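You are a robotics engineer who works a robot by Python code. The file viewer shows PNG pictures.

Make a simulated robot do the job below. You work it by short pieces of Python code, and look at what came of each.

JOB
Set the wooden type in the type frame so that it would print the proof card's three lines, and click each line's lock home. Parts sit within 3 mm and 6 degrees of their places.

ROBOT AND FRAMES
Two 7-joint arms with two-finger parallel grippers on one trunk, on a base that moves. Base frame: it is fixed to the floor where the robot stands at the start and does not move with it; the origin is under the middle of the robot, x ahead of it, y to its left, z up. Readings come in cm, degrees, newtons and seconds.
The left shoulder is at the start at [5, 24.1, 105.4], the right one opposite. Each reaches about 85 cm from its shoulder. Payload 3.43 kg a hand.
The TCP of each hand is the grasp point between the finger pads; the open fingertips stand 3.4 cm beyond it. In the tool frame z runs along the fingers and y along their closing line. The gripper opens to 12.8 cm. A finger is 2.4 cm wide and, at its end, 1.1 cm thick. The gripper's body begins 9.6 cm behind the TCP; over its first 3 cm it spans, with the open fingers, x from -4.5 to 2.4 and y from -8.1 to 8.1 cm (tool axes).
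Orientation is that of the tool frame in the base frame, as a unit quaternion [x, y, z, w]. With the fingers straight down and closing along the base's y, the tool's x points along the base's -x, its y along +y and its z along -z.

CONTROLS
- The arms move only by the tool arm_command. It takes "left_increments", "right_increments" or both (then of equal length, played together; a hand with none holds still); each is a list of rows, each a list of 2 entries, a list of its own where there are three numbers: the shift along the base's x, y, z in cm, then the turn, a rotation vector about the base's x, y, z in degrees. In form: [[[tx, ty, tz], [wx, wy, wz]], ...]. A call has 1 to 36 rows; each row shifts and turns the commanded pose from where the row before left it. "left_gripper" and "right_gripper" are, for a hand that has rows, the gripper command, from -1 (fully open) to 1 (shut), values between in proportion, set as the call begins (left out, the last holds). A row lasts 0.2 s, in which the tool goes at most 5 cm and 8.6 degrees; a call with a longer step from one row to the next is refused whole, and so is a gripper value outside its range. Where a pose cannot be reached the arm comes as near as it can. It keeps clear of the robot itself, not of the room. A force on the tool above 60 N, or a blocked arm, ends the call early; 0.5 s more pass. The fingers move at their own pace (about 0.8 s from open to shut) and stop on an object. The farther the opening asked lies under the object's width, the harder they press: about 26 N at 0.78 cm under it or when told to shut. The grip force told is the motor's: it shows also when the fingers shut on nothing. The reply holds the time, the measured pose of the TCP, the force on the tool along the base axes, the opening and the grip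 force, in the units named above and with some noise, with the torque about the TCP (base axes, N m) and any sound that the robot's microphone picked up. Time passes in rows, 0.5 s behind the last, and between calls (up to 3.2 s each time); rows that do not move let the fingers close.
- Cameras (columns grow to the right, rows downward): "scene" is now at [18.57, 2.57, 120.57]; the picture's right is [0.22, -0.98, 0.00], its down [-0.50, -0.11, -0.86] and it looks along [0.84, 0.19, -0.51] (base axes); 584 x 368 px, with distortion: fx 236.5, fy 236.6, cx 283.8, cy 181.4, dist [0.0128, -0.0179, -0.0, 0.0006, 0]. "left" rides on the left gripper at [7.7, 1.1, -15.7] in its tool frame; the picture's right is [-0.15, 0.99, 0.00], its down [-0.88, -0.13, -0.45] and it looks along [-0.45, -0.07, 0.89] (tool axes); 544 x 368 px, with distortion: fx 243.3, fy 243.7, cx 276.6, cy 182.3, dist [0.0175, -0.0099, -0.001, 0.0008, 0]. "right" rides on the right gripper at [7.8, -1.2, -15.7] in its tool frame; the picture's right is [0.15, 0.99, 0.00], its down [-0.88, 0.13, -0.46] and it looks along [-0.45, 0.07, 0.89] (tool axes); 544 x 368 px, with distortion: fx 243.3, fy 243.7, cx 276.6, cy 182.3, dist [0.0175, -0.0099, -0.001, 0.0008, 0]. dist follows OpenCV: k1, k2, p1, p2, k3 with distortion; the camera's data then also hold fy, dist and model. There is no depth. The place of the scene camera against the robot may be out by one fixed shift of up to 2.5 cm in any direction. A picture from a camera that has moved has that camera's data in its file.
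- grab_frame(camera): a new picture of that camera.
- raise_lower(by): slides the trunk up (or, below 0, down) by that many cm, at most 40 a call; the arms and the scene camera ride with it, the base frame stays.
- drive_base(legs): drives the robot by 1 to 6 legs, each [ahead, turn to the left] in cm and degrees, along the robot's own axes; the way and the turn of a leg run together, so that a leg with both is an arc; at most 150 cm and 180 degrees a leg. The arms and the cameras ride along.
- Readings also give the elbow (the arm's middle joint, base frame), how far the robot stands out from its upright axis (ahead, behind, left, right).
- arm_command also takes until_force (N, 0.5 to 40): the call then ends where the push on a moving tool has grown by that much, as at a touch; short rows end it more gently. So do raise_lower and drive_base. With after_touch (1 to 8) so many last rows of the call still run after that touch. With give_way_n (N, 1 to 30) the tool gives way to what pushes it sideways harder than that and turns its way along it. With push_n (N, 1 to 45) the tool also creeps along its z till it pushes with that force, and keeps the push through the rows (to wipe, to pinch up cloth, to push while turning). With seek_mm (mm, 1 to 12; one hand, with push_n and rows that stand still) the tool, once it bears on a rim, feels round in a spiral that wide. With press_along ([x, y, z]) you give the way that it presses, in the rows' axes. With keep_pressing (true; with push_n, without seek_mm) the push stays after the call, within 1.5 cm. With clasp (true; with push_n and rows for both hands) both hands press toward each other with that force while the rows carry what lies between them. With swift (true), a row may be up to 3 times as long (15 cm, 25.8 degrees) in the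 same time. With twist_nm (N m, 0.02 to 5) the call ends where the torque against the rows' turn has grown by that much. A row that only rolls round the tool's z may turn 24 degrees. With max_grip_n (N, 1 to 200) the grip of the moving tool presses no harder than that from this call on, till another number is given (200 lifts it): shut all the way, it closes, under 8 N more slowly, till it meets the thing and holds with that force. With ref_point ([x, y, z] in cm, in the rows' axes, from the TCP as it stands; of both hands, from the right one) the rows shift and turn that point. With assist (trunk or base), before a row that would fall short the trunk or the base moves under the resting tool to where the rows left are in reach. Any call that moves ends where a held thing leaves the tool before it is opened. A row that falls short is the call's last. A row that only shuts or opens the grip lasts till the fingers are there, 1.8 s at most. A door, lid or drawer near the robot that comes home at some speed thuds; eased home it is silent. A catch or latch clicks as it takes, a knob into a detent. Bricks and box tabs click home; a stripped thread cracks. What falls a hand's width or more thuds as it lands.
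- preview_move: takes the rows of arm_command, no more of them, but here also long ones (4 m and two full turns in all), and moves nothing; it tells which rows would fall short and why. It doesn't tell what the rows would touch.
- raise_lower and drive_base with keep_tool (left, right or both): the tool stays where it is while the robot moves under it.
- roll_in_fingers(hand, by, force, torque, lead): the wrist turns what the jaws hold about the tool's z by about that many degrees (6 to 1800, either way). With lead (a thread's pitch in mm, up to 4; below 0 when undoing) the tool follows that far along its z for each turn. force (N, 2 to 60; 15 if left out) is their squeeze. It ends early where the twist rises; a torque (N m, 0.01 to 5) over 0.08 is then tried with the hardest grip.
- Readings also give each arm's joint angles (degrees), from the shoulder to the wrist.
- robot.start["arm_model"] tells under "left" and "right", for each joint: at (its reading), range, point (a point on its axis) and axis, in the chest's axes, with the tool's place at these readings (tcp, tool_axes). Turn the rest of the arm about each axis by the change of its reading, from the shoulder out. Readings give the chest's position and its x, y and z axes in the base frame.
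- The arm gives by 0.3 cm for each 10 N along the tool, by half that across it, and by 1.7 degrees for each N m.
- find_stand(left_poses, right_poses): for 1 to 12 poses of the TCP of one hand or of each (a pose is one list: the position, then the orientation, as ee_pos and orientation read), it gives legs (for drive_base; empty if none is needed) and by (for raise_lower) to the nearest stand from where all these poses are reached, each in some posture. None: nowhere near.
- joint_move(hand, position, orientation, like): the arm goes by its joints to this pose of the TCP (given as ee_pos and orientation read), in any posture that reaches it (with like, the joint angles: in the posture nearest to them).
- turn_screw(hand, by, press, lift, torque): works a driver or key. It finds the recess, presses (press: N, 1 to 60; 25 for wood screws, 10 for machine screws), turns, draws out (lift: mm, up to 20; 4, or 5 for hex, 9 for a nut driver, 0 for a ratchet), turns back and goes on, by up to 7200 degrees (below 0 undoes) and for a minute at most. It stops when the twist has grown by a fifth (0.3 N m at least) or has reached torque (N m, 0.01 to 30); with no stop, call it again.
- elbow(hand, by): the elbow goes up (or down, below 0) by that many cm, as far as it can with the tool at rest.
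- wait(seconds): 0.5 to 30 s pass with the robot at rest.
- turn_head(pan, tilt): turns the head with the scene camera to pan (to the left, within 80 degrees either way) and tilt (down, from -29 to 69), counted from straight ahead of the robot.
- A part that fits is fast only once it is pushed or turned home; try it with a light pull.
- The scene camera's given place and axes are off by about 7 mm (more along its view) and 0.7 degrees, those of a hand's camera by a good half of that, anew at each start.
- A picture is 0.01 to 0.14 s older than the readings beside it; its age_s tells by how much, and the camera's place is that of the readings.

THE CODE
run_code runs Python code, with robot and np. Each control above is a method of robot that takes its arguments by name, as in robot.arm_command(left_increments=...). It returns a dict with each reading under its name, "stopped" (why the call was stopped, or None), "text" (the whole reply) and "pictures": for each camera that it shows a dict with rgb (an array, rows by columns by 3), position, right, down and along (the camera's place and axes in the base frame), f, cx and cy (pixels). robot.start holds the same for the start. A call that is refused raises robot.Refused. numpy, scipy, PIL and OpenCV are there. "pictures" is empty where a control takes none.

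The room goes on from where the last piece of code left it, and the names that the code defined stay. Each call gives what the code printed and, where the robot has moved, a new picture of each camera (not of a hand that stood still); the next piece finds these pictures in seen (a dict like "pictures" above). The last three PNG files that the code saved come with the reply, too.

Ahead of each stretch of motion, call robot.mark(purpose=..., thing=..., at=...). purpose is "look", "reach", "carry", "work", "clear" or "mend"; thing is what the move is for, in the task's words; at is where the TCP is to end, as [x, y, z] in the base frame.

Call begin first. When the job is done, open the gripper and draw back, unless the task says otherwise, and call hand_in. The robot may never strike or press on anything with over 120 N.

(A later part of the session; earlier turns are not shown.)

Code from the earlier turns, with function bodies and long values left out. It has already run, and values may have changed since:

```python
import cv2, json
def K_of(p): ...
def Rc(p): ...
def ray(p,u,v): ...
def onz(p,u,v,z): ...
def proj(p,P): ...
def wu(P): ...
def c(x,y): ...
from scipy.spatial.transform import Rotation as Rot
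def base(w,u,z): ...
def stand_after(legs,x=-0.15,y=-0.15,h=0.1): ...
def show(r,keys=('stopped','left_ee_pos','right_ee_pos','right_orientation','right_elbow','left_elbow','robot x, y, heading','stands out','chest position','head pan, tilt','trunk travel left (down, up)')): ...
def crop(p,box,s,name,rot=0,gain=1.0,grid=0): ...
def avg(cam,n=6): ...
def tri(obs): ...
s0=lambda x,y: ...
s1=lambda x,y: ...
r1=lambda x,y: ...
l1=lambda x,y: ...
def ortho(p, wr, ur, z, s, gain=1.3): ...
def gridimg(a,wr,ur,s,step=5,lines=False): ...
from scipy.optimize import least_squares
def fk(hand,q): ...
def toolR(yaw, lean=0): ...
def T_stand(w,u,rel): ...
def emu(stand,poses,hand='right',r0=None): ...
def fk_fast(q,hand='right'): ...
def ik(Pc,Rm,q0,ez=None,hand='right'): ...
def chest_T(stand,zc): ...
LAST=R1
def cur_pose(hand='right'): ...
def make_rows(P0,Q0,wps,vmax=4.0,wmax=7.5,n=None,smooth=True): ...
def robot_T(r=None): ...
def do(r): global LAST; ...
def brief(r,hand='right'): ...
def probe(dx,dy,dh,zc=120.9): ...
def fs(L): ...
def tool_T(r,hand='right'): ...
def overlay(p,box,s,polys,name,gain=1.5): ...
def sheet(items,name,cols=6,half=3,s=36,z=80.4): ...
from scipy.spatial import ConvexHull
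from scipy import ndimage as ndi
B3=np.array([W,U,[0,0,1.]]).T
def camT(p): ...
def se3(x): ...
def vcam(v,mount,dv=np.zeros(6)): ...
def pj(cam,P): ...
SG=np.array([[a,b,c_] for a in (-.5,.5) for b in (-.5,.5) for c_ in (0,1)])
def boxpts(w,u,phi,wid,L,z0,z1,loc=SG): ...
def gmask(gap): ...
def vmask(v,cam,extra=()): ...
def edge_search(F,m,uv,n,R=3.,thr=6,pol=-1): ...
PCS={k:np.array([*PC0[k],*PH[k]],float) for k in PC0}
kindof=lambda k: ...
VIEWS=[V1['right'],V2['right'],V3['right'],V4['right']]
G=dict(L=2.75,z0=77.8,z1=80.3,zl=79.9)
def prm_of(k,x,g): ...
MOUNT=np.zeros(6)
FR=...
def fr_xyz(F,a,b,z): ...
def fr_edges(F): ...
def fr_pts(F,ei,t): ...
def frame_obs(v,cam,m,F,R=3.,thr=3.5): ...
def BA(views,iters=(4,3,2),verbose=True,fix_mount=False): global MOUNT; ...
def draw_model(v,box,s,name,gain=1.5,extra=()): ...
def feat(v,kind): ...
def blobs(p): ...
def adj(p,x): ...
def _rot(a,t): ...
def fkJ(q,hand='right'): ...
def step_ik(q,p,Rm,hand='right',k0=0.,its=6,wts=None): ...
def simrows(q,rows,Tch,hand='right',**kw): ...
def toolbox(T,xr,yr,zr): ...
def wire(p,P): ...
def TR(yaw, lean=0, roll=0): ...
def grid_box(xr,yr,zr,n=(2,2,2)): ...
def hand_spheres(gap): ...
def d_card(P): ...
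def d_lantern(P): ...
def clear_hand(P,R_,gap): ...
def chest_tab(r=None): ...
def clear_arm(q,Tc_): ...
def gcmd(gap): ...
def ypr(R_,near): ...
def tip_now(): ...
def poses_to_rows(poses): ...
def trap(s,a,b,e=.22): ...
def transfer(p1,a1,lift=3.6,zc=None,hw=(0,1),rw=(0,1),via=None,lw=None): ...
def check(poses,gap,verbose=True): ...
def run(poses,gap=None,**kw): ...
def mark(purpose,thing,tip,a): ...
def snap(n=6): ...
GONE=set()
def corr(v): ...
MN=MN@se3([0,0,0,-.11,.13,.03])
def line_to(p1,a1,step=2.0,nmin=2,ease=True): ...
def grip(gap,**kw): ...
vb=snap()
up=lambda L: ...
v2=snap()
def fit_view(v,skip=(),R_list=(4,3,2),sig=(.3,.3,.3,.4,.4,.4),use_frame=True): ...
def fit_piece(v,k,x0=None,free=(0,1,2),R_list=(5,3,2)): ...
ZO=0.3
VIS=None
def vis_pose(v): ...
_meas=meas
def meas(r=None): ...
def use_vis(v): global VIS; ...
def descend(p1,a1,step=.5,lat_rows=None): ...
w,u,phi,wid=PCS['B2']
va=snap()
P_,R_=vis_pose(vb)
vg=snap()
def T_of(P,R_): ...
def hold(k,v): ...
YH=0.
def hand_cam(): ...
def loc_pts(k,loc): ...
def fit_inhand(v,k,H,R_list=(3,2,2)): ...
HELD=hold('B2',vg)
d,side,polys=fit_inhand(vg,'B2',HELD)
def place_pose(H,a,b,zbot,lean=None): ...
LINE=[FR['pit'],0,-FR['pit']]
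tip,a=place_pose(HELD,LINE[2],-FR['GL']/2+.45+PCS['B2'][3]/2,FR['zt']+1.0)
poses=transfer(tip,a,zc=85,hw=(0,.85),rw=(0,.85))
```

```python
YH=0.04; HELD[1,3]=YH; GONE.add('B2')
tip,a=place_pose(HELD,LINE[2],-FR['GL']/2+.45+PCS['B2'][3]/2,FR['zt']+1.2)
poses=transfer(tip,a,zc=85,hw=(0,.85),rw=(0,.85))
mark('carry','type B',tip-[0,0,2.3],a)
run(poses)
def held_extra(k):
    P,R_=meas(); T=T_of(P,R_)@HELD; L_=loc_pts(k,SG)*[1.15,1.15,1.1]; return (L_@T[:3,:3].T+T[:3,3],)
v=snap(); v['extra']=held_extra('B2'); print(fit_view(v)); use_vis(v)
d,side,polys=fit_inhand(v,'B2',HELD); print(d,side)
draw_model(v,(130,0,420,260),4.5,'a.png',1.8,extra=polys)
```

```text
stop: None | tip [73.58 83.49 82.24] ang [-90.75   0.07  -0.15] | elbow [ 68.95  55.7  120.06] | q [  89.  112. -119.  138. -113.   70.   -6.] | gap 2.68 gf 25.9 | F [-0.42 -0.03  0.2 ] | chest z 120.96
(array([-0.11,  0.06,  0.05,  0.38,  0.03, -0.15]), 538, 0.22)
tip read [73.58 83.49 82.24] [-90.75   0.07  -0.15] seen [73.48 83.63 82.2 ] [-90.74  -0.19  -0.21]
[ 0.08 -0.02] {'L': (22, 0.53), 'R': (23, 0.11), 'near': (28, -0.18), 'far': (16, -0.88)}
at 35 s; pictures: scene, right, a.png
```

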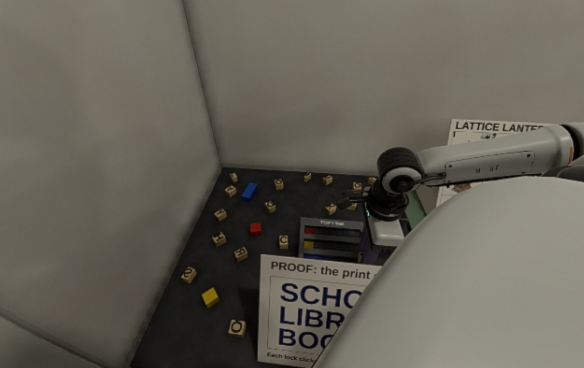

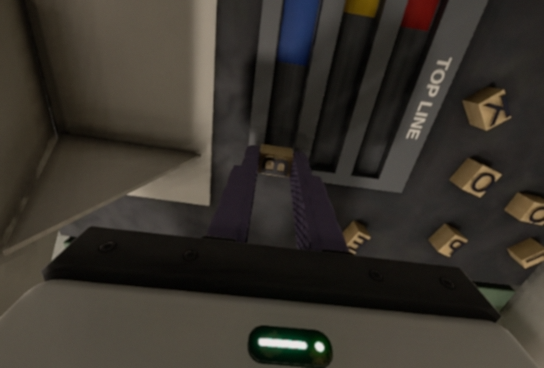

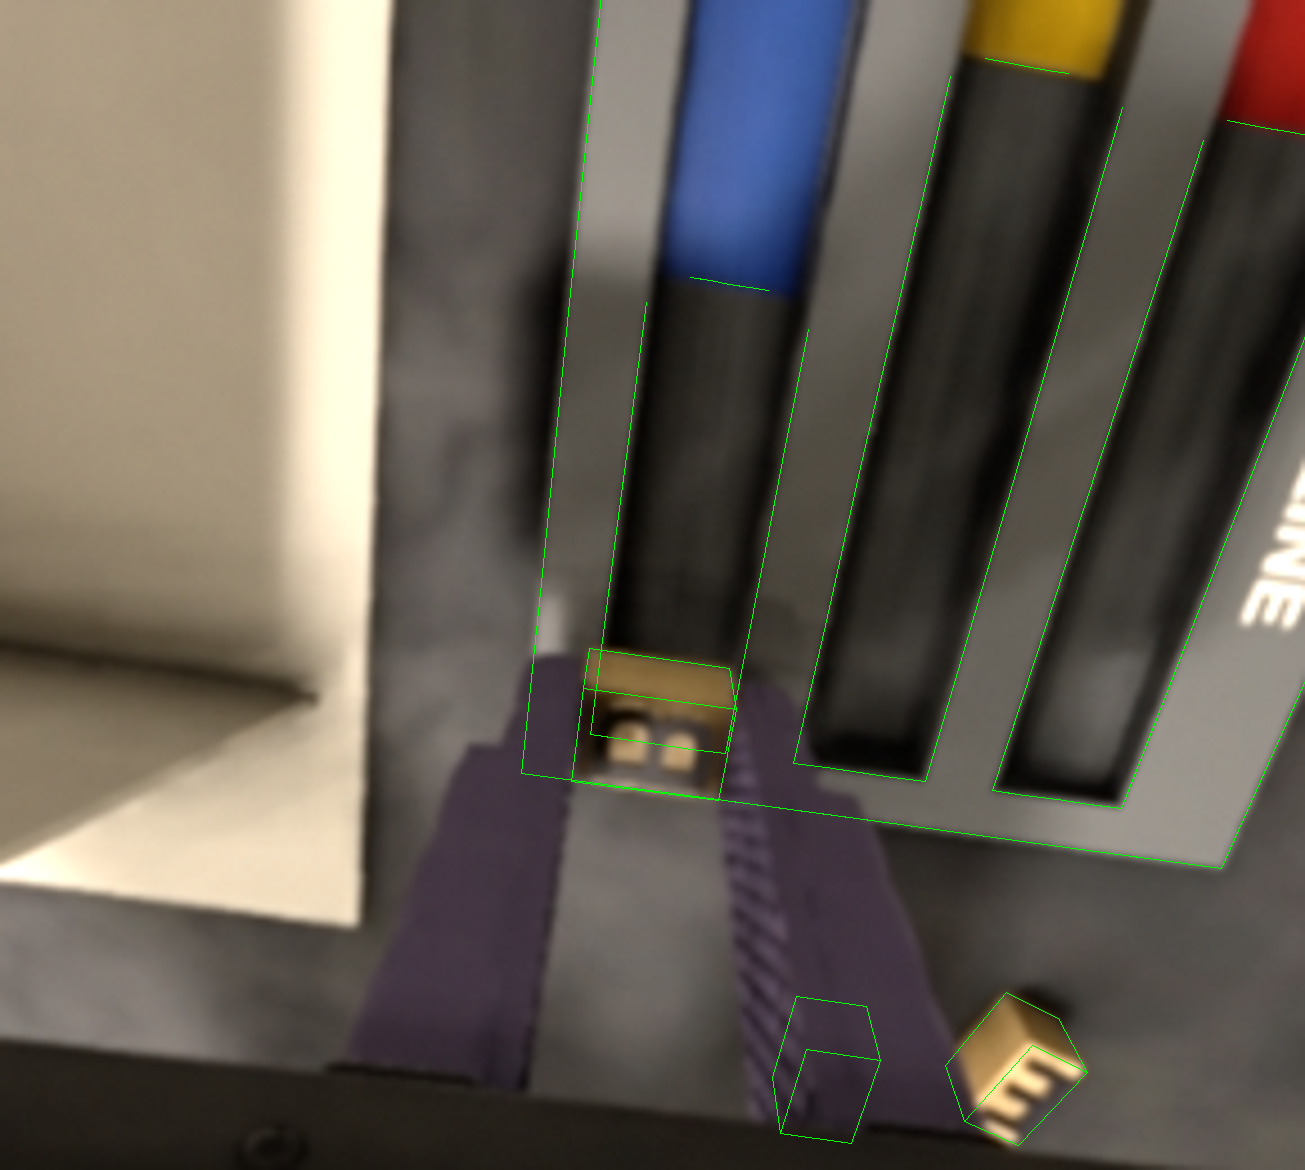

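```python
v['sig']=np.array([.1,.1,.1,.25,.25,.25]); VIEWS.append(v); VIEWS.append(va); va['sig']=v['sig']
BA(VIEWS,(2,2)); LINE=[FR['pit'],0,-FR['pit']]
use_vis(v)
def frame_strip(v,z,ar,br,s=60,gain=1):
    aa=ar[0]+(np.arange(int((ar[1]-ar[0])*s))+.5)/s; bb=br[0]+(np.arange(int((br[1]-br[0])*s))+.5)/s
    A_,B_=np.meshgrid(aa[::-1],bb[::-1],indexing='ij'); uv=pj(vcam(v,MOUNT,v['dv']),fr_xyz(FR,A_,B_,z)).astype(np.float32)
    return cv2.remap(v['rgb'].astype(np.float32),uv[...,0],uv[...,1],cv2.INTER_CUBIC)*gain,aa[::-1],bb[::-1]
im,aa,bb=frame_strip(v,FR['zt'],(-8,7),(-4,0),s=20)
prof=im.mean((1,2)); g=np.gradient(prof,aa)
for i in range(1,len(g)-1):
    if abs(g[i])>25 and abs(g[i])>=abs(g[i-1]) and abs(g[i])>abs(g[i+1]):
        off=.5*(abs(g[i-1])-abs(g[i+1]))/(abs(g[i-1])-2*abs(g[i])+abs(g[i+1])); print(round(aa[i]-off/20,2),round(g[i]))
print(np.c_[aa,prof][225:290:2].T)
def piece_now():
    P,R_=meas(); T=T_of(P,R_)@HELD; Tf=T_of(fr_xyz(FR,0,0,0),Rot.from_euler('z',FR['th'],degrees=True)); X=np.linalg.inv(Tf)@T
    return X[:3,3],Rot.from_matrix(X[:3,:3]).as_rotvec(degrees=True)
print(piece_now())
```

```text
n 4936 mad 0.11134957907283072 mount [ 0.09 -0.24 -0.12 -0.42  0.29  0.11] +- [0.06 0.12 0.22 0.07 0.1  0.16]
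{'L': '2.80+-0.01', 'z0': '77.47+-0.26', 'z1': '79.61+-0.25', 'zl': '79.37+-0.25', 'bias': '0.21+-0.03'}
{'w': '78.46+-0.06', 'u': '89.95+-0.06', 'th': '-0.93+-0.17', 'GL': '15.76+-0.04', 'GW': '2.98+-0.01', 'pit': '4.51+-0.01', 'af': '8.80+-0.02', 'an': '-7.40+-0.02', 'bl': '8.97+-0.02', 'br': '-9.01+-0.02', 'zt': '79.28+-0.25', 'zf': '78.21+-0.26', 'p0': '5.02+-0.02', 'p1': '5.27+-0.02', 'p2': '1.16+-0.02'}
  dv [ 0.01 -0.    0.02  0.02 -0.01 -0.03]
  dv [-0.03 -0.09 -0.06  0.02  0.04 -0.02]
  dv [ 0.08 -0.07  0.03 -0.   -0.05 -0.12]
  dv [-0.07  0.08 -0.02  0.06  0.06 -0.03]
  dv [ 0.01 -0.06 -0.02 -0.02 -0.11  0.51]
  dv [-0.02  0.07 -0.07 -0.09  0.13 -0.12]
  dv [-0.03  0.01  0.04  0.15  0.05 -0.07]
  dv [ 0.04  0.    0.14 -0.06 -0.01 -0.11]
tip read [73.58 83.49 82.24] [-90.75   0.07  -0.15] seen [73.56 83.5  82.22] [-90.66   0.05  -0.23]
5.95 187
5.35 -29
5.11 -35
3.54 45
3.31 34
3.07 -175
1.45 147
0.77 -41
-1.05 45
-1.43 -165
-3.08 110
-3.52 -40
-5.45 29
-5.57 30
-5.65 30
-5.94 -186
-7.46 165
-7.93 -43
[[-4.28 -4.38 -4.47 -4.58 -4.67 -4.78 -4.88 -4.97 -5.08 -5.17 -5.28 -5.38 -5.47 -5.58 -5.67 -5.78 -5.88 -5.97 -6.08 -6.17 -6.28 -6.38 -6.47 -6.58
  -6.67 -6.78 -6.88 -6.97 -7.08 -7.17 -7.28 -7.38 -7.47]
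 [26.84 25.6  25.08 24.63 23.96 23.66 23.29 21.9  20.32 18.89 17.34 15.03 12.17  9.2   6.24  3.62  9.66 28.24 41.97 45.47 45.19 44.81 44.78 44.81
  44.65 44.56 44.5  44.4  44.48 44.39 44.01 38.15 22.6 ]]
(array([-4.77, -6.58, 80.5 ]), array([0.05, 0.23, 0.26]))
at 35 s; pictures: none, as the robot has not moved
```

```python
def look_held(k,show_=False):
    v=snap(); v['extra']=held_extra(k)+set_extra(); fv=fit_view(v,R_list=(4,2.5,2)); global VIS; VIS=(LAST,vis_pose(v))
    d,side,polys=fit_inhand(v,k,HELD); X,rv=piece_now(); print('fit',fv,'inhand',d,side,'\n  piece a,b,zbot',X,'rot',rv)
    if show_: draw_model(v,(190,80,380,220),6,'a.png',1.8,extra=polys)
    return v,X,rv,d
SET={}
def set_extra():
    out=[]
    for k,(li,b) in SET.items():
        c_=fr_xyz(FR,LINE[li],b,0); out.append(boxpts(c_[0],c_[1],FR['th'],PCS[k][3]+.5,G['L']+.35,FR['zt']-.3,FR['zf']+2.6))
    return tuple(out)
b0=-FR['GL']/2+.35+PCS['B2'][3]/2
tip,a=place_pose(HELD,LINE[2],b0,FR['zt']+.25)
run(descend(tip,a,step=.3),until_force=3)
v,X,rv,d=look_held('B2',True)
```

```text
stop: None | tip [74.01 83.53 81.25] ang [-91.01   0.04   0.11] | elbow [ 69.6   56.54 120.3 ] | q [  88.  111. -120.  137. -114.   68.   -4.] | gap 2.68 gf 26.1 | F [-0.27 -0.16 -0.1 ] | chest z 120.96
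fit (array([-0.05,  0.09,  0.03,  0.08, -0.01, -0.15]), 529, 0.11) inhand [ 0.13 -0.05] {'L': (23, 0.38), 'R': (22, 0.07), 'near': (28, -0.18), 'far': (4, -1.2)} 
  piece a,b,zbot [-4.44 -6.57 79.59] rot [ 0.14 -0.26 -0.14]
at 37 s; pictures: scene, right, a.png
```

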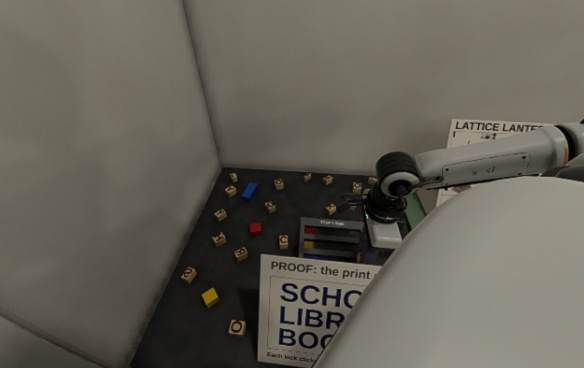

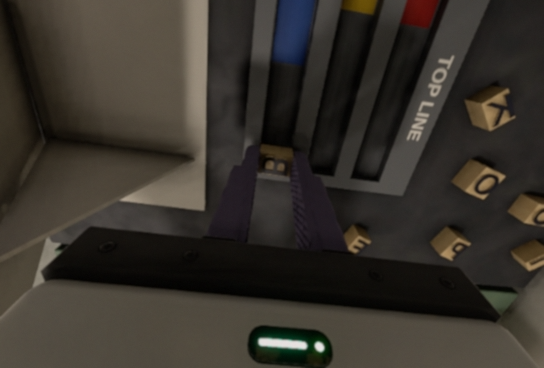

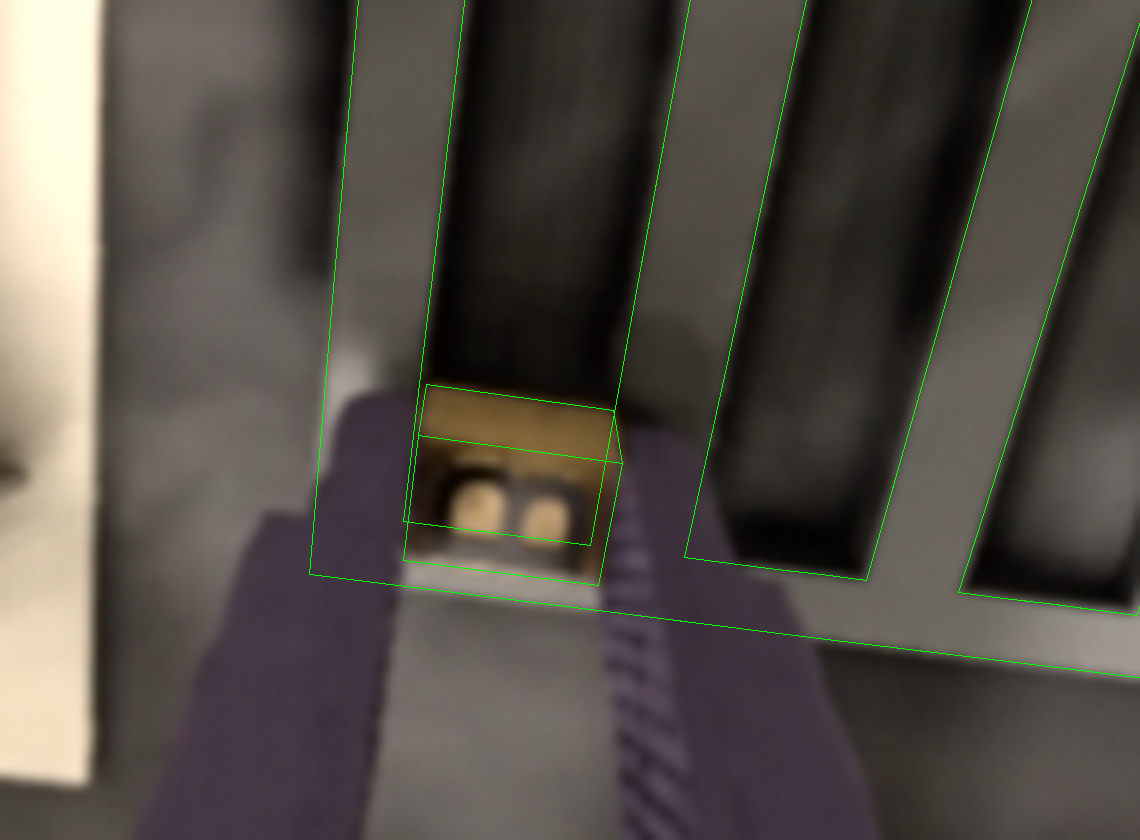

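```python
YH=0.01; HELD[1,3]=YH; HELD[0,3]+=0.08
tip,a=place_pose(HELD,LINE[2],b0,FR['zf']-.12)
r=run(descend(tip,a,step=.17,lat_rows=1),until_force=3)
print(r['text'][-400:])
v,X,rv,d=look_held('B2',True)
```

```text
stop: stopped in row 10 (right hand): the force on the tool changed by as much as was asked; the commanded pose now lies on the row's line, as far along as the tool got | tip [73.98 83.38 80.03] ang [-90.9    0.03  -0.25] | elbow [ 70.15  56.77 120.37] | q [  87.  110. -122.  135. -116.   66.   -4.] | gap 2.68 gf 26.2 | F [-0.27 -0.3   0.5 ] | chest z 120.96
    stopped in row 10 (right hand) : the force on the tool changed by as much as was asked; the commanded pose now lies on the row's line, as far along as the tool got
robot x, y, heading: [87.21, 39.32, 5.8]
stands out: [28.1, 28.0, 48.0, 60.5]
chest position: [87.41, 39.04, 120.96]
chest axes: [[0.995, 0.0994, 0.0], [-0.0994, 0.995, 0.0], [0.0, 0.0, 1.0]]
head pan, tilt: [-48.1, 42.0]
stops so far: 1
stopped in row 10 (right hand): the force on the tool changed by as much as was asked; the commanded pose now lies on the row's line, as far along as the tool got
fit (array([-0.1 , -0.03,  0.09,  0.06,  0.02,  0.  ]), 477, 0.13) inhand [-0.02 -0.02] {'L': (22, 0.42), 'R': (23, 0.1), 'near': (28, -0.11), 'far': (3, -0.39)} 
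  piece a,b,zbot [-4.49 -6.67 78.3 ] rot [ 0.07  0.2  -0.08]
at 39 s; pictures: scene, right, a.png
```

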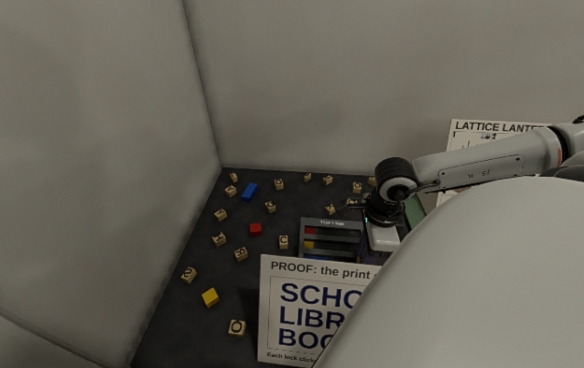

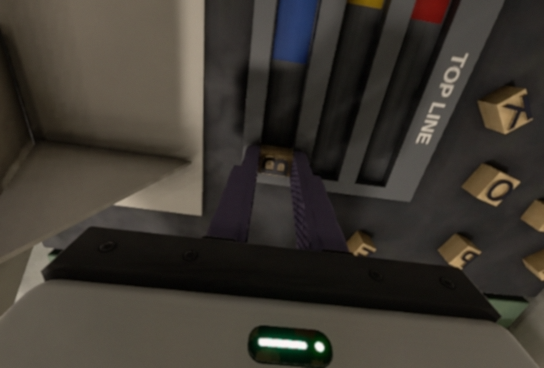

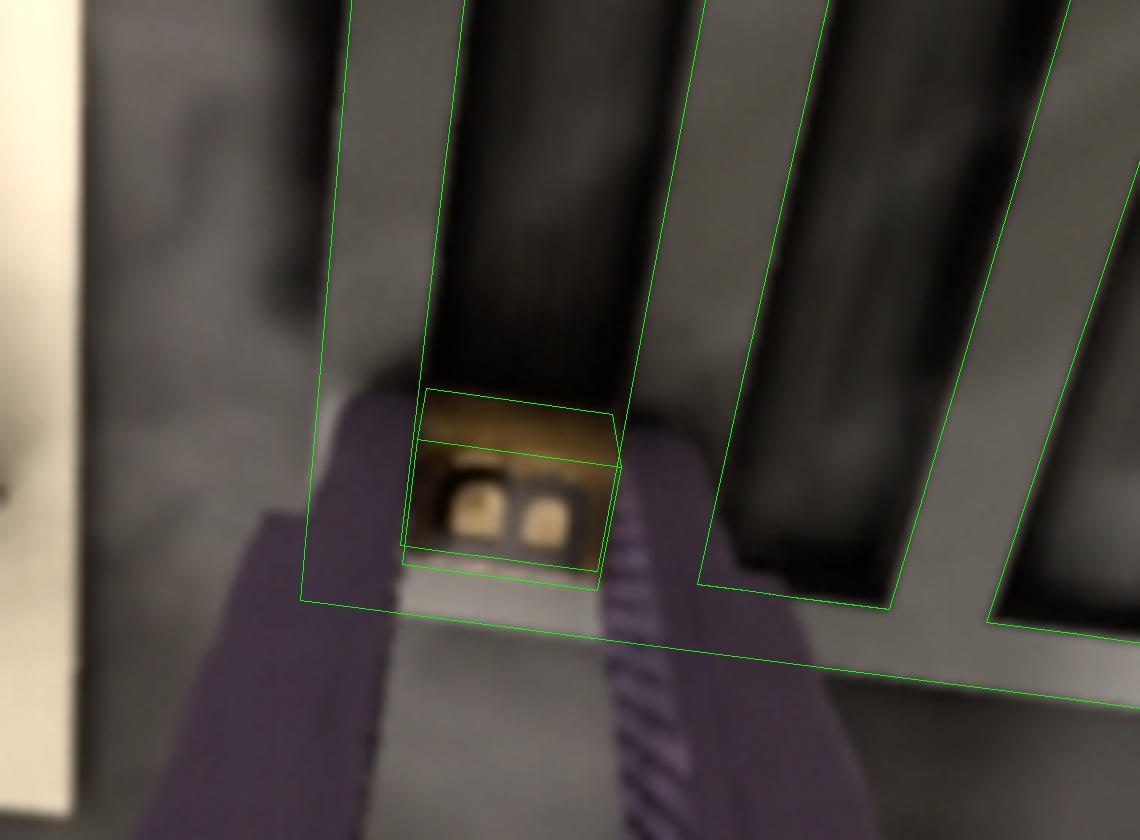

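```python
def shift_rows(d,n):
    return [[[float(x) for x in B3@np.array(d,float)/n],[0.,0.,0.]] for _ in range(n)]
def fr_dir(da,db,dz=0): return fr_xyz(FR,da,db,dz)-fr_xyz(FR,0,0,0)
r=do(robot.arm_command(right_increments=shift_rows(fr_dir(0,-.22),3),until_force=3)); print(r['stopped'],wu(r['right_force']))
v,X,rv,d=look_held('B2')
mark('clear','type B',tip+[0,0,3.6],a)
grip(3.6)
SET['B2']=(2,X[1]); v=snap(); v['extra']=set_extra(); print(fit_view(v)); use_vis(v)
draw_model(v,(190,80,380,220),6,'a.png',1.8)
```

```text
None [ 0.1  -0.49 -0.3 ]
fit (array([-0.11,  0.07,  0.07,  0.05,  0.14, -0.05]), 478, 0.13) inhand [-0.01 -0.02] {'L': (22, 0.49), 'R': (23, 0.12), 'near': (28, -0.19), 'far': (3, -0.38)} 
  piece a,b,zbot [-4.49 -6.69 78.3 ] rot [ 0.08  0.2  -0.04]
grip: stop None tip [73.9  83.21 80.1 ] [-90.9    0.03  -0.25] gap 3.58 gf 0.2 F [0.2  0.22 0.6 ]
    left_mean force : [0.2, -0.07, 0.11]
    right_mean force : [-0.12, -0.11, 0.0]
(array([-0.11, -0.01,  0.08,  0.07,  0.15, -0.06]), 475, 0.12)
tip read [73.9  83.21 80.1 ] [-90.9    0.03  -0.25] seen [73.86 83.24 80.02] [-90.97   0.    -0.21]
at 41 s; pictures: scene, right, a.png
```

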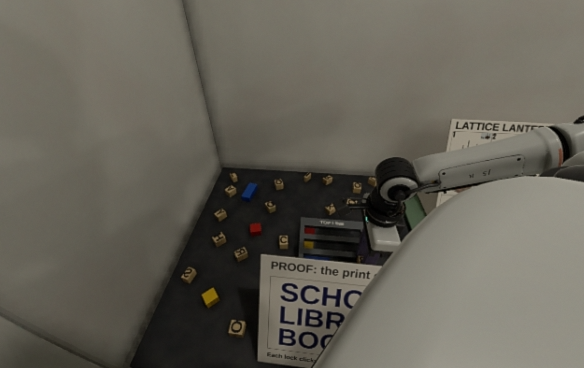

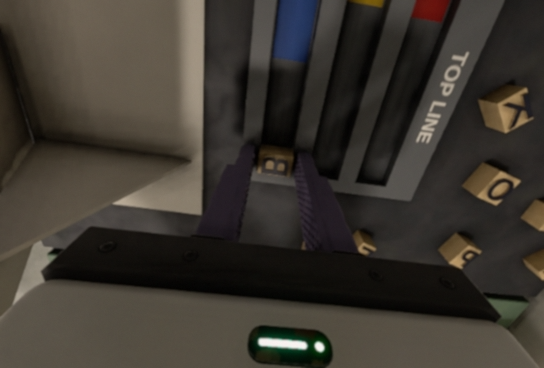

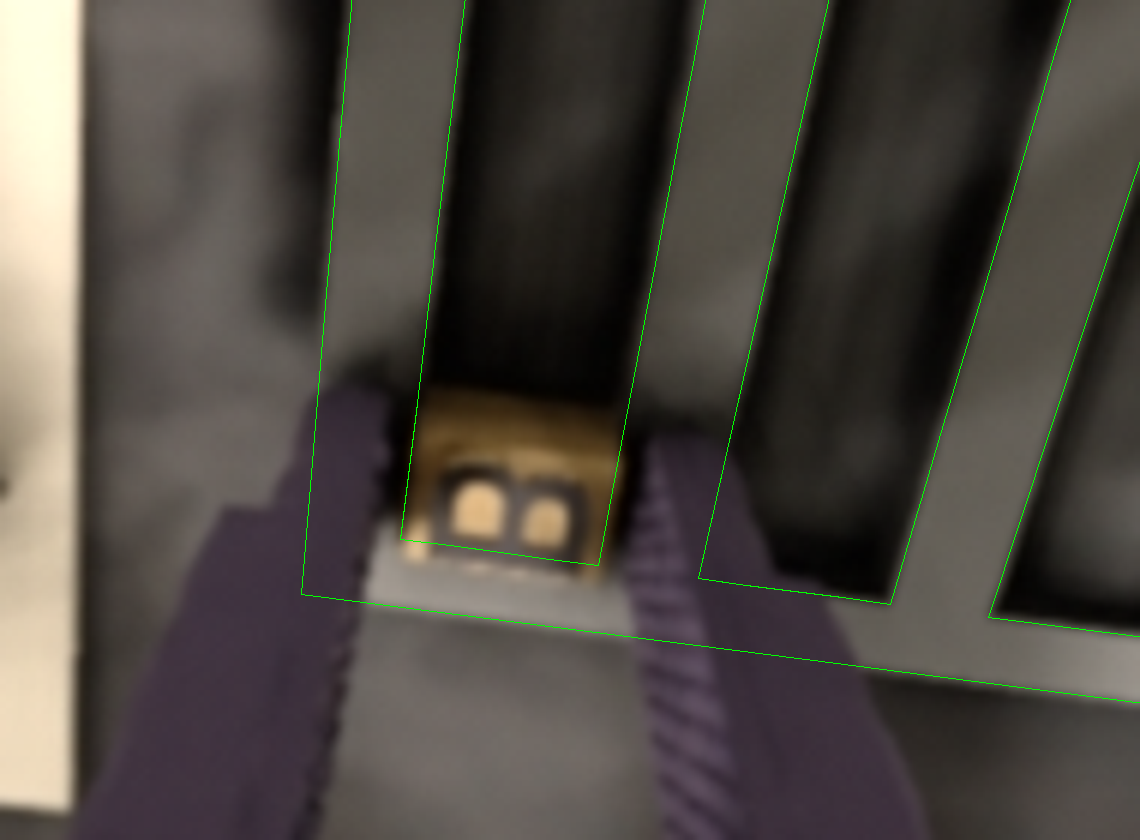

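```python
LOCKS=('red','blue','yellow')
GR={}   # grasp plans: k -> (yaw, lean)
def grasp_tip(k,yaw,lean,depth=.68,first=False,off=None):
    """tip so that the pads' edge stays 0.15 inside the piece's leading (facing) side"""
    w,u,phi,wid=PCS[k]; top=(G['zl'] if k in LOCKS else G['z1'])+ZO; l=np.radians(lean); hl=1.2*abs(np.sin(l))
    z=top-depth+hl
    if off is None:
        reach_=1.2*np.cos(l)+(depth*np.tan(-l) if lean<0 else 0)
        off=0 if first else min(0,wid/2-.15-reach_)
    return np.array([w+off*np.cos(np.radians(yaw)),u+off*np.sin(np.radians(yaw)),z])
def near_yaw(k,yaw0):
    y=PCS[k][2]-90; return y+360*np.round((yaw0-y)/360)
def reach(k,name,yaw0,lean=0,hov=2.9,go=True,gapchk=5.4,**kw):
    yaw=near_yaw(k,yaw0); GR[k]=(yaw,lean); tip=grasp_tip(k,yaw,lean); R_=TR(yaw,lean)
    hv=tip-R_.as_matrix()[:,2]*hov/np.cos(np.radians(lean))*0+np.array([0,0,hov])
    kw.setdefault('zc',85); kw.setdefault('hw',(0,.9)); kw.setdefault('rw',(0,.92))
    poses=transfer(hv,[yaw,lean],**kw); ok,mins,pv=check(poses+[(tip,np.array([yaw,lean,0]))] if len(poses)<36 else poses,gapchk)
    if not(ok and go): return False
    mark('reach',name,tip,[yaw,lean]); r=run(poses)
    return look_at(k)
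def look_at(k,show_=True):
    global VIS,VL
    v=snap(); v['extra']=set_extra(); fv=fit_view(v,skip=(k,)); use_vis(v); x,e=fit_piece(v,k,free=(0,1,2,3),R_list=(3,2,2)); print('fit',fv,'| piece',k,x,e,'was',PCS[k])
    v['sig']=np.array([.1,.1,.1,.25,.25,.25]); VL=v
    if x is not None and np.abs(x-PCS[k])[:2].max()<.35 and abs(x[2]-PCS[k][2])<4: VIEWS.append(v); PCS[k][:3]=(x[:3]*2+PCS[k][:3])/3
    else: print('!! piece fit odd'); return False
    if show_: draw_model(v,(0,0,544,280),2.7,'a.png',1.5)
    return True
PCS['O2'][2]=74.05
reach('O2','type O',-16)
```

```text
14 rows {'wall': (12.3, 13), 'card': (2.8, 0), 'lant': (12.5, 10), 'awall': (12.1, 13), 'acard': (9.3, 0), 'alant': (3.3, 13), '-err': (-0.0, 13)} q_end [  87.   93. -114.   91.  -90.   63. -112.] elbow [ 76.54  63.39 120.13] | every row is in reach
stop: None | tip [94.33 83.14 82.17] ang [-16.08   0.47  -0.11] | elbow [ 75.35  62.21 120.14] | q [  86.   95. -107.   94.  -91.   68. -111.] | gap 3.58 gf 0.0 | F [ 0.  -1.2 -0.6] | chest z 120.79
tip read [94.33 83.14 82.17] [-16.08   0.47  -0.11] seen [94.37 83.06 82.04] [-16.     0.47  -0.1 ]
fit (array([ 0.05, -0.09, -0.02, -0.05, -0.02, -0.07]), 457, 0.19) | piece O2 [94.38 83.19 74.27  2.4 ] (59, 0.08) was [94.37 83.19 74.05  2.43]
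at 44 s; pictures: scene, right, a.png
```

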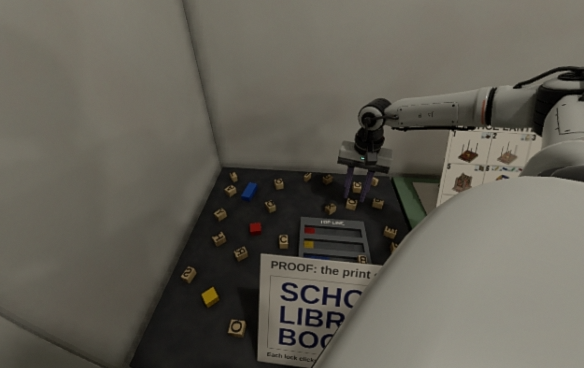

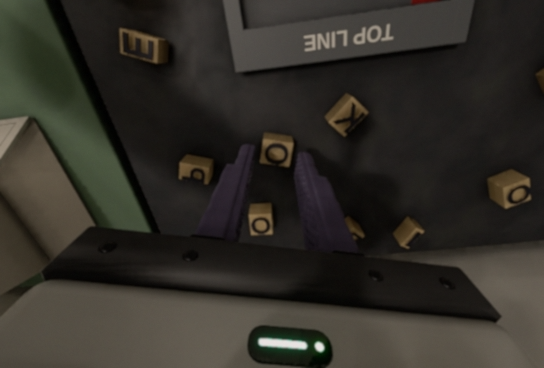

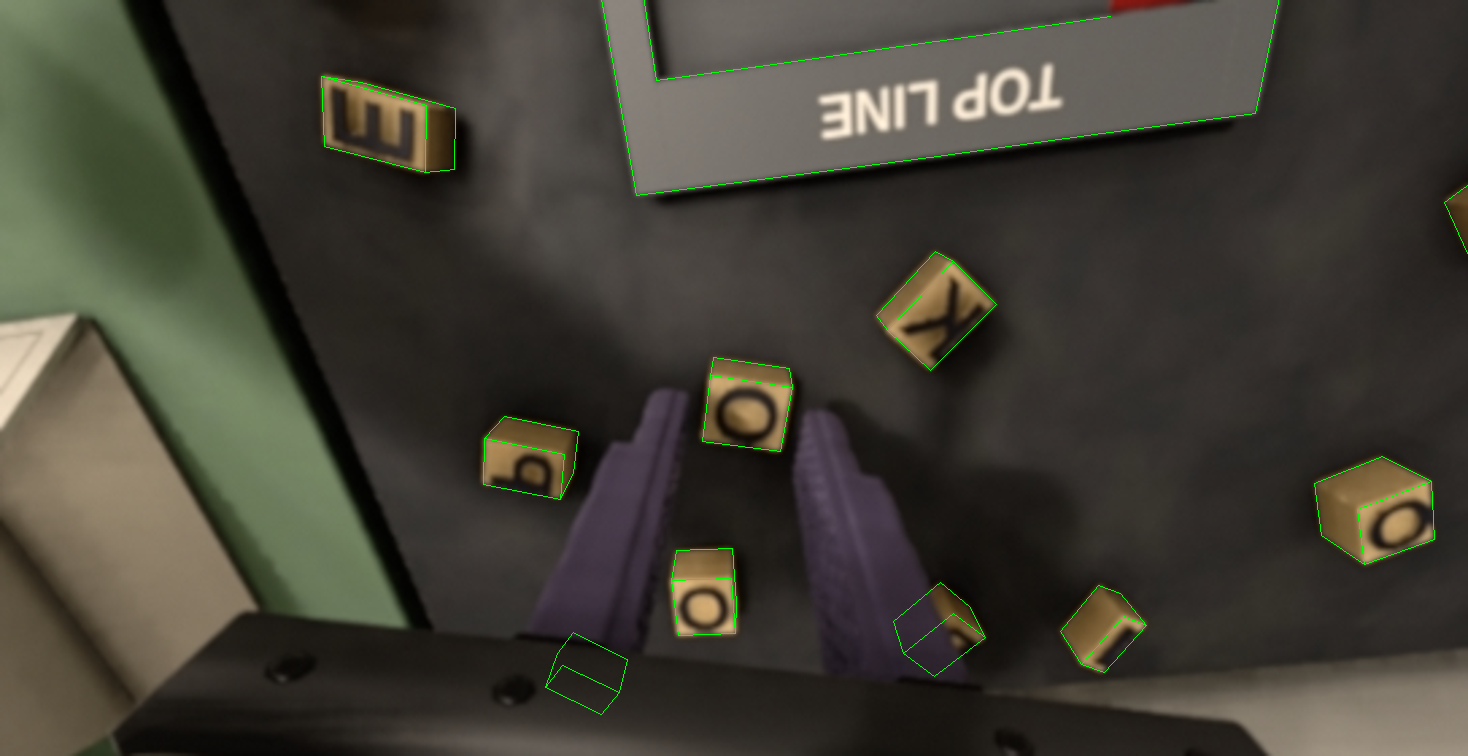

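```python
_prm0=prm_of
def prm_of(k,x,g):
    p_=list(_prm0(k,x,g))
    if k in SET and not FORCE_TABLE: dz=FR['zf']-g['z0']; p_[5]+=dz; p_[6]+=dz
    return tuple(p_)
FORCE_TABLE=False
def to_frame(w,u):
    c_,s_=np.cos(np.radians(FR['th'])),np.sin(np.radians(FR['th'])); dw,du=w-FR['w'],u-FR['u']; return dw*c_+du*s_,-dw*s_+du*c_
def fit_top(v,k,li,b,R_list=(3,2,2),thr=3):
    """a set piece's b from the edges of its top face"""
    cam=vcam(v,MOUNT,v['dv']); F=feat(v,kindof(k)); m=np.zeros((368,544),np.uint8); wid=PCS[k][3]; zt_=FR['zf']+(G['zl'] if k in LOCKS else G['z1'])-G['z0']; out={}
    for nm,sg in (('left',1),('right',-1)):
        aa=LINE[li]+np.r_[np.linspace(-1.3,-1.1,3),np.linspace(1.1,1.3,3)] if sg<0 else LINE[li]+np.linspace(-1.2,1.2,12)
        bb=b+sg*wid/2+np.arange(-.6,.61,.02); A_,B_=np.meshgrid(aa,bb); uv=pj(cam,fr_xyz(FR,A_,B_,zt_))
        prof=ndi.map_coordinates(F,[uv[...,1],uv[...,0]],order=3,prefilter=False).mean(1); g=-sg*np.gradient(prof); i=g.argmax(); out[nm]=(round(float(bb[i]),2),round(float(g[i]*50)))
    return out
print('B2 edges',fit_top(v,'B2',2,-6.8))
def pick(k,opn=5.4,depth=.68,first=False,off=None,close=2.0):
    global HELD,VIS
    yaw=near_yaw(k,GR[k][0]); lean=GR[k][1]; tip=grasp_tip(k,yaw,lean,depth,first,off)
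    poses=descend(tip,[yaw,lean]); ok,mins,pv=check(poses,opn,False)
    if not ok: print(mins,pv); return False
    r=run(poses,opn,until_force=4)
    if r['stopped']: return False
    v=snap(); v['extra']=set_extra(); fv=fit_view(v,skip=(k,)); use_vis(v); x,e=fit_piece(v,k,free=(0,1,2,3),R_list=(3,2,2)); print('fit',fv,'| piece',x,e,'| want tip',tip)
    draw_model(v,(200,110,350,230),5,'a.png',2)
    t,a=tip_now()
    if x is None or np.linalg.norm((t-tip)[:2])>.45 or abs(t[2]-tip[2])>.3 or np.abs(x-PCS[k])[:2].max()>.25: print('!! not gripping yet'); return False
    v['sig']=np.array([.1,.1,.1,.25,.25,.25]); VIEWS.append(v); PCS[k][:3]=(x[:3]+PCS[k][:3])/2; WID.setdefault(k,[]).append(x[3])
    return close_on(k,v,close)
WID={}
def close_on(k,v,close=2.0):
    global HELD
    r=grip(close); HELD=hold(k,v); GONE.add(k)
    vg=snap(); d,side,polys=fit_inhand(vg,k,HELD); print('held',HELD[:3,3],'inhand',d,side); overlay(vg,(220,120,330,210),7,polys,'b.png',2.5)
    vg['extra']=held_extra(k)+set_extra(); fit_view(vg); use_vis(vg)
    return 2.55<r['right_finger_gap']<2.9 and r['right_grasp_force']>10
pick('O2')
```

```text
B2 edges {'left': (-6.46, 105), 'right': (-7.7, 46)}
stop: None | tip [94.16 83.45 79.31] ang [-15.51  -0.28   0.23] | elbow [ 76.75  63.44 120.02] | q [  82.   93. -110.   91.  -90.   63. -112.] | gap 5.39 gf 0.1 | F [-0.22  0.06 -0.3 ] | chest z 120.79
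tip read [94.16 83.45 79.31] [-15.51  -0.28   0.23] seen [94.19 83.38 79.28] [-15.51  -0.15   0.13]
fit (array([ 0.06, -0.09,  0.1 , -0.15, -0.05, -0.03]), 444, 0.21) | piece [94.38 83.17 73.66  2.4 ] (84, 0.17) | want tip [94.25 83.23 79.23]
grip: stop None tip [94.14 83.38 79.29] [-15.51  -0.28   0.23] gap 2.71 gf 25.2 F [ 0.58 -0.25  0.2 ]
    left_mean force : [-0.12, -0.14, 0.18]
    right_mean force : [0.09, -0.15, 0.1]
held [-0.24  0.01  5.2 ] inhand [-0.02 -0.03] {'L': (28, 0.51), 'R': (28, -0.01), 'near': (28, -0.2), 'far': (19, -0.14)}
tip read [94.14 83.38 79.29] [-15.51  -0.28   0.23] seen [94.19 83.32 79.2 ] [-15.52  -0.16   0.12]
at 47 s; pictures: scene, right, a.png, b.png
```

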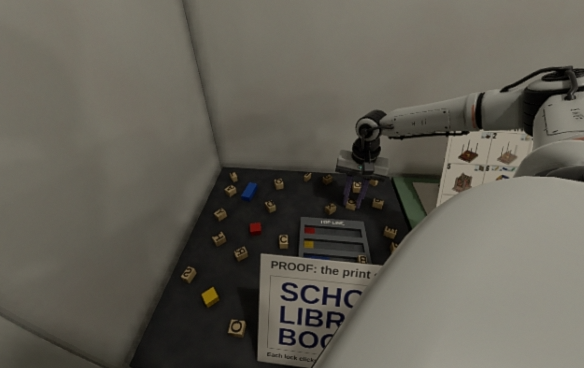

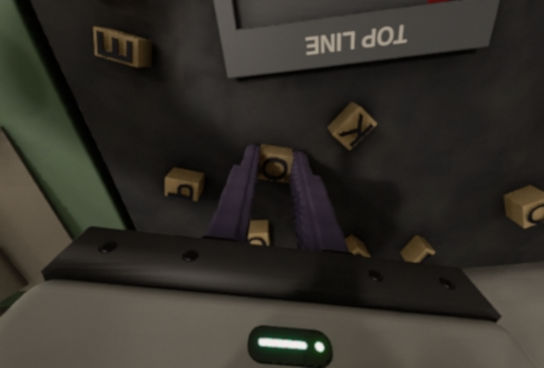

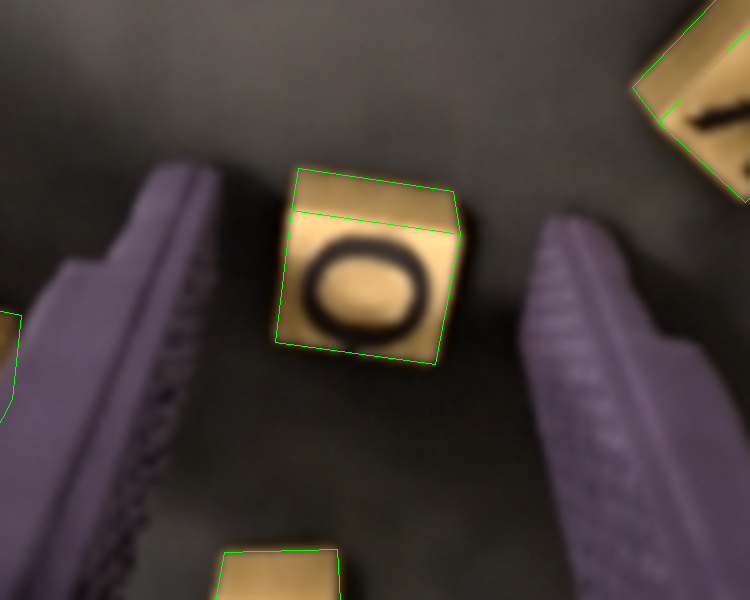

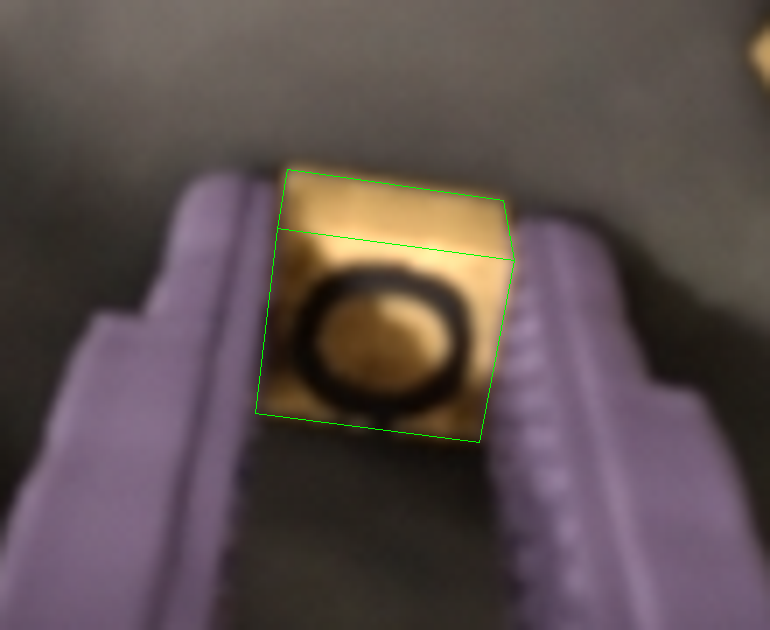

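```python
SET['B2']=(2,-6.76)
def wall_b(): return -FR['GL']/2+.03
def prev_face(li):
    L=[b+PCS[k][3]/2 for k,(l,b) in SET.items() if l==li and k not in LOCKS]; return max(L) if L else wall_b()
def carry(k,name,li,go=True,gap=.5,**kw):
    tip,a=place_pose(HELD,LINE[li],prev_face(li)+gap+PCS[k][3]/2,FR['zt']+1.25)
    kw.setdefault('zc',85.3); kw.setdefault('hw',(0,.85)); kw.setdefault('rw',(0,.88))
    poses=transfer(tip,a,**kw); ok,mins,pv=check(poses,2.8)
    if not(ok and go): return False
    mark('carry',name,tip-[0,0,2.3],a); r=run(poses)
    if r['stopped'] or r['right_finger_gap']<2.5: return False
    v,X,rv,d=look_held(k); return bool(np.abs(d).max()<.2)
def stage(k,li,gap=.27,show_=True):
    tip,a=place_pose(HELD,LINE[li],prev_face(li)+gap+PCS[k][3]/2,FR['zt']+.25)
    r=run(descend(tip,a,step=.3),until_force=3); v,X,rv,d=look_held(k,show_); global VL; VL=v
    return (not r['stopped']) and abs(X[0]-LINE[li])<.16
YH=0.0; HELD[1,3]=YH
if carry('O2','type O',2): print(stage('O2',2))
```

```text
14 rows {'wall': (12.2, 0), 'card': (3.2, 13), 'lant': (12.6, 1), 'awall': (12.2, 1), 'acard': (10.1, 13), 'alant': (3.4, 0), '-err': (-0.0, 13)} q_end [  83.  105. -113.  137. -111.   69.    1.] elbow [ 71.97  58.29 120.79] | every row is in reach
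stop: None | tip [73.94 86.06 82.52] ang [-90.75   0.04   0.11] | elbow [ 71.8   58.18 120.35] | q [  86.  106. -114.  138. -111.   70.    0.] | gap 2.68 gf 25.6 | F [-0.06 -0.22 -1.2 ] | chest z 120.64
fit (array([-0.08,  0.05,  0.03, -0.03,  0.11, -0.12]), 461, 0.13) inhand [ 0.   -0.01] {'L': (28, 0.35), 'R': (28, 0.06), 'near': (28, -0.17), 'far': (11, -0.14)} 
  piece a,b,zbot [-4.59 -4.21 80.72] rot [-0.16 -0.06  0.09]
stop: None | tip [73.94 85.95 81.33] ang [-91.01  -0.4   -0.1 ] | elbow [ 72.06  58.82 120.33] | q [  85.  105. -116.  136. -113.   68.    1.] | gap 2.68 gf 25.2 | F [ 0.08 -0.21 -0.8 ] | chest z 120.64
fit (array([-0.07,  0.  ,  0.04,  0.02,  0.01, -0.05]), 418, 0.12) inhand [-0.01 -0.  ] {'L': (28, 0.36), 'R': (28, 0.17), 'near': (28, -0.42), 'far': (23, -0.88)} 
  piece a,b,zbot [-4.46 -4.21 79.56] rot [ 0.14 -0.01 -0.12]
True
at 52 s; pictures: scene, right, a.png
```

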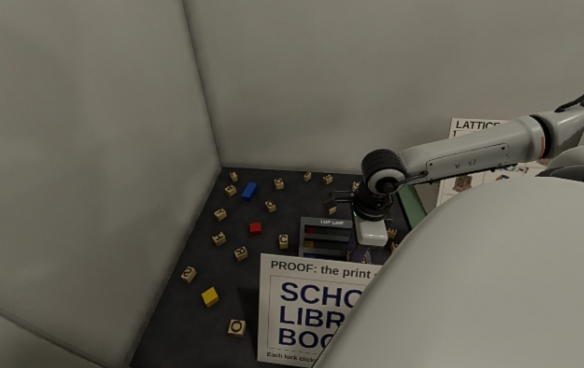

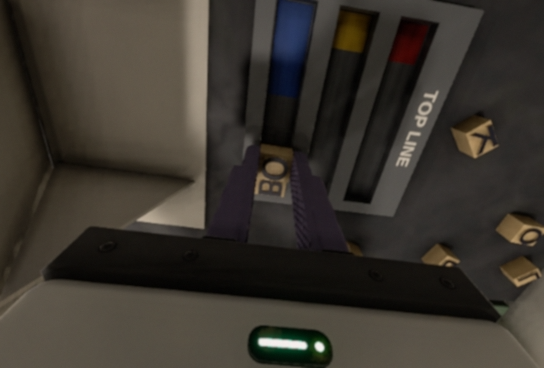

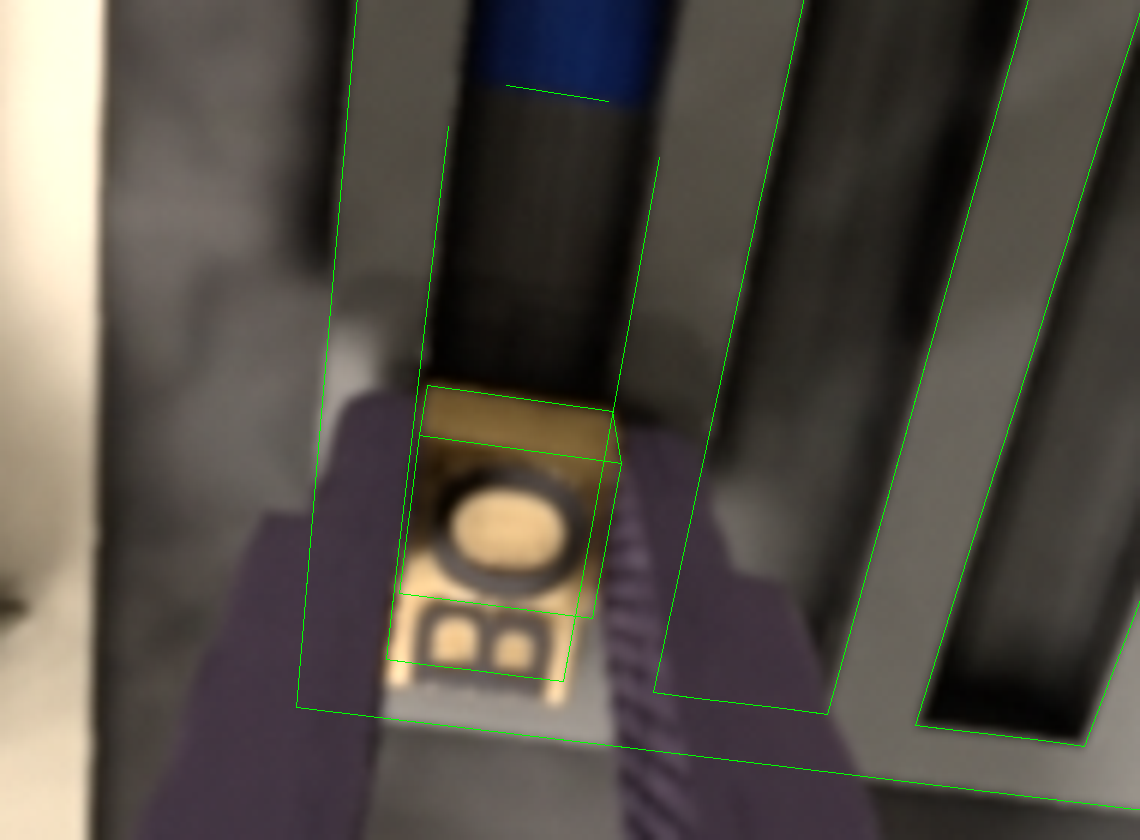

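```python
def nominal(li,k,gap=.035):
    L=[kk for kk,(l,b) in SET.items() if l==li and kk not in LOCKS and kk!=k]
    return wall_b()+sum(PCS[kk][3]+gap for kk in L)+PCS[k][3]/2+gap/2
def insert(k,li,over=.06,gap=.25,uf=3):
    X,rv=piece_now(); b1=min(max(X[1],prev_face(li)+gap-.08+PCS[k][3]/2),prev_face(li)+gap+.1+PCS[k][3]/2); bf=nominal(li,k)-over
    tip,a=place_pose(HELD,LINE[li],b1,FR['zf']+.04); poses=descend(tip,a,step=.2,lat_rows=1)
    n=max(2,int(np.ceil(abs(b1-bf)/.11))); poses+=[(tip+fr_dir(0,(bf-b1)*(i+1)/n),a) for i in range(n)]
    print('rows',len(poses),'slide from row',len(poses)-n+1,'b',round(b1,2),'->',round(bf,2))
    r=run(poses,until_force=uf); v,X,rv,d=look_held(k); return X
def release(k,name,li,X,opn=3.6):
    t,a=tip_now(); mark('clear',name,t+[0,0,3.6],a); r=grip(opn); SET[k]=(li,float(X[1]))
    v=snap(); v['extra']=set_extra(); fv=fit_view(v); use_vis(v); cam=vcam(v,MOUNT,v['dv']); polys=[]
    for kk,(l,b) in SET.items():
        c_=fr_xyz(FR,LINE[l],b,0); P=boxpts(*prm_of(kk,[c_[0],c_[1],FR['th'],PCS[kk][3]],G)); polys.append(pj(cam,P)[[1,3,7,5]])
    overlay(v,(170,70,420,260),5,polys,'a.png',1.7); global VL; VL=v
    return r['right_finger_gap']>opn-.2
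X=insert('O2',2)
if X[2]<FR['zf']+.25: release('O2','type O',2,X)
```

```text
rows 13 slide from row 9 b -4.25 -> -4.76
stop: stopped in row 10 (right hand): the force on the tool changed by as much as was asked; the commanded pose now lies on the row's line, as far along as the tool got | tip [73.85 86.   79.99] ang [-91.15  -0.36   0.01] | elbow [ 72.92  58.9  120.32] | q [  83.  104. -118.  135. -115.   65.    2.] | gap 2.68 gf 25.8 | F [ 1.3  -0.49 -0.2 ] | chest z 120.64
    stopped in row 10 (right hand) : the force on the tool changed by as much as was asked; the commanded pose now lies on the row's line, as far along as the tool got
fit (array([-0.12, -0.02,  0.04,  0.03,  0.05, -0.01]), 395, 0.14) inhand [-0.02  0.  ] {'L': (27, 0.28), 'R': (27, 0.06), 'near': (27, 0.45), 'far': (17, 0.34)} 
  piece a,b,zbot [-4.56 -4.26 78.21] rot [ 0.18 -0.07 -0.13]
grip: stop None tip [73.97 85.98 79.85] [-91.15  -0.4   -0.1 ] gap 3.57 gf 0.1 F [0.27 0.16 0.7 ]
    left_mean force : [0.05, 0.19, 0.12]
    right_mean force : [0.35, -0.39, 1.81]
tip read [73.97 85.98 79.85] [-91.15  -0.4   -0.1 ] seen [73.83 86.   79.91] [-91.05  -0.31   0.03]
at 55 s; pictures: scene, right, a.png
```

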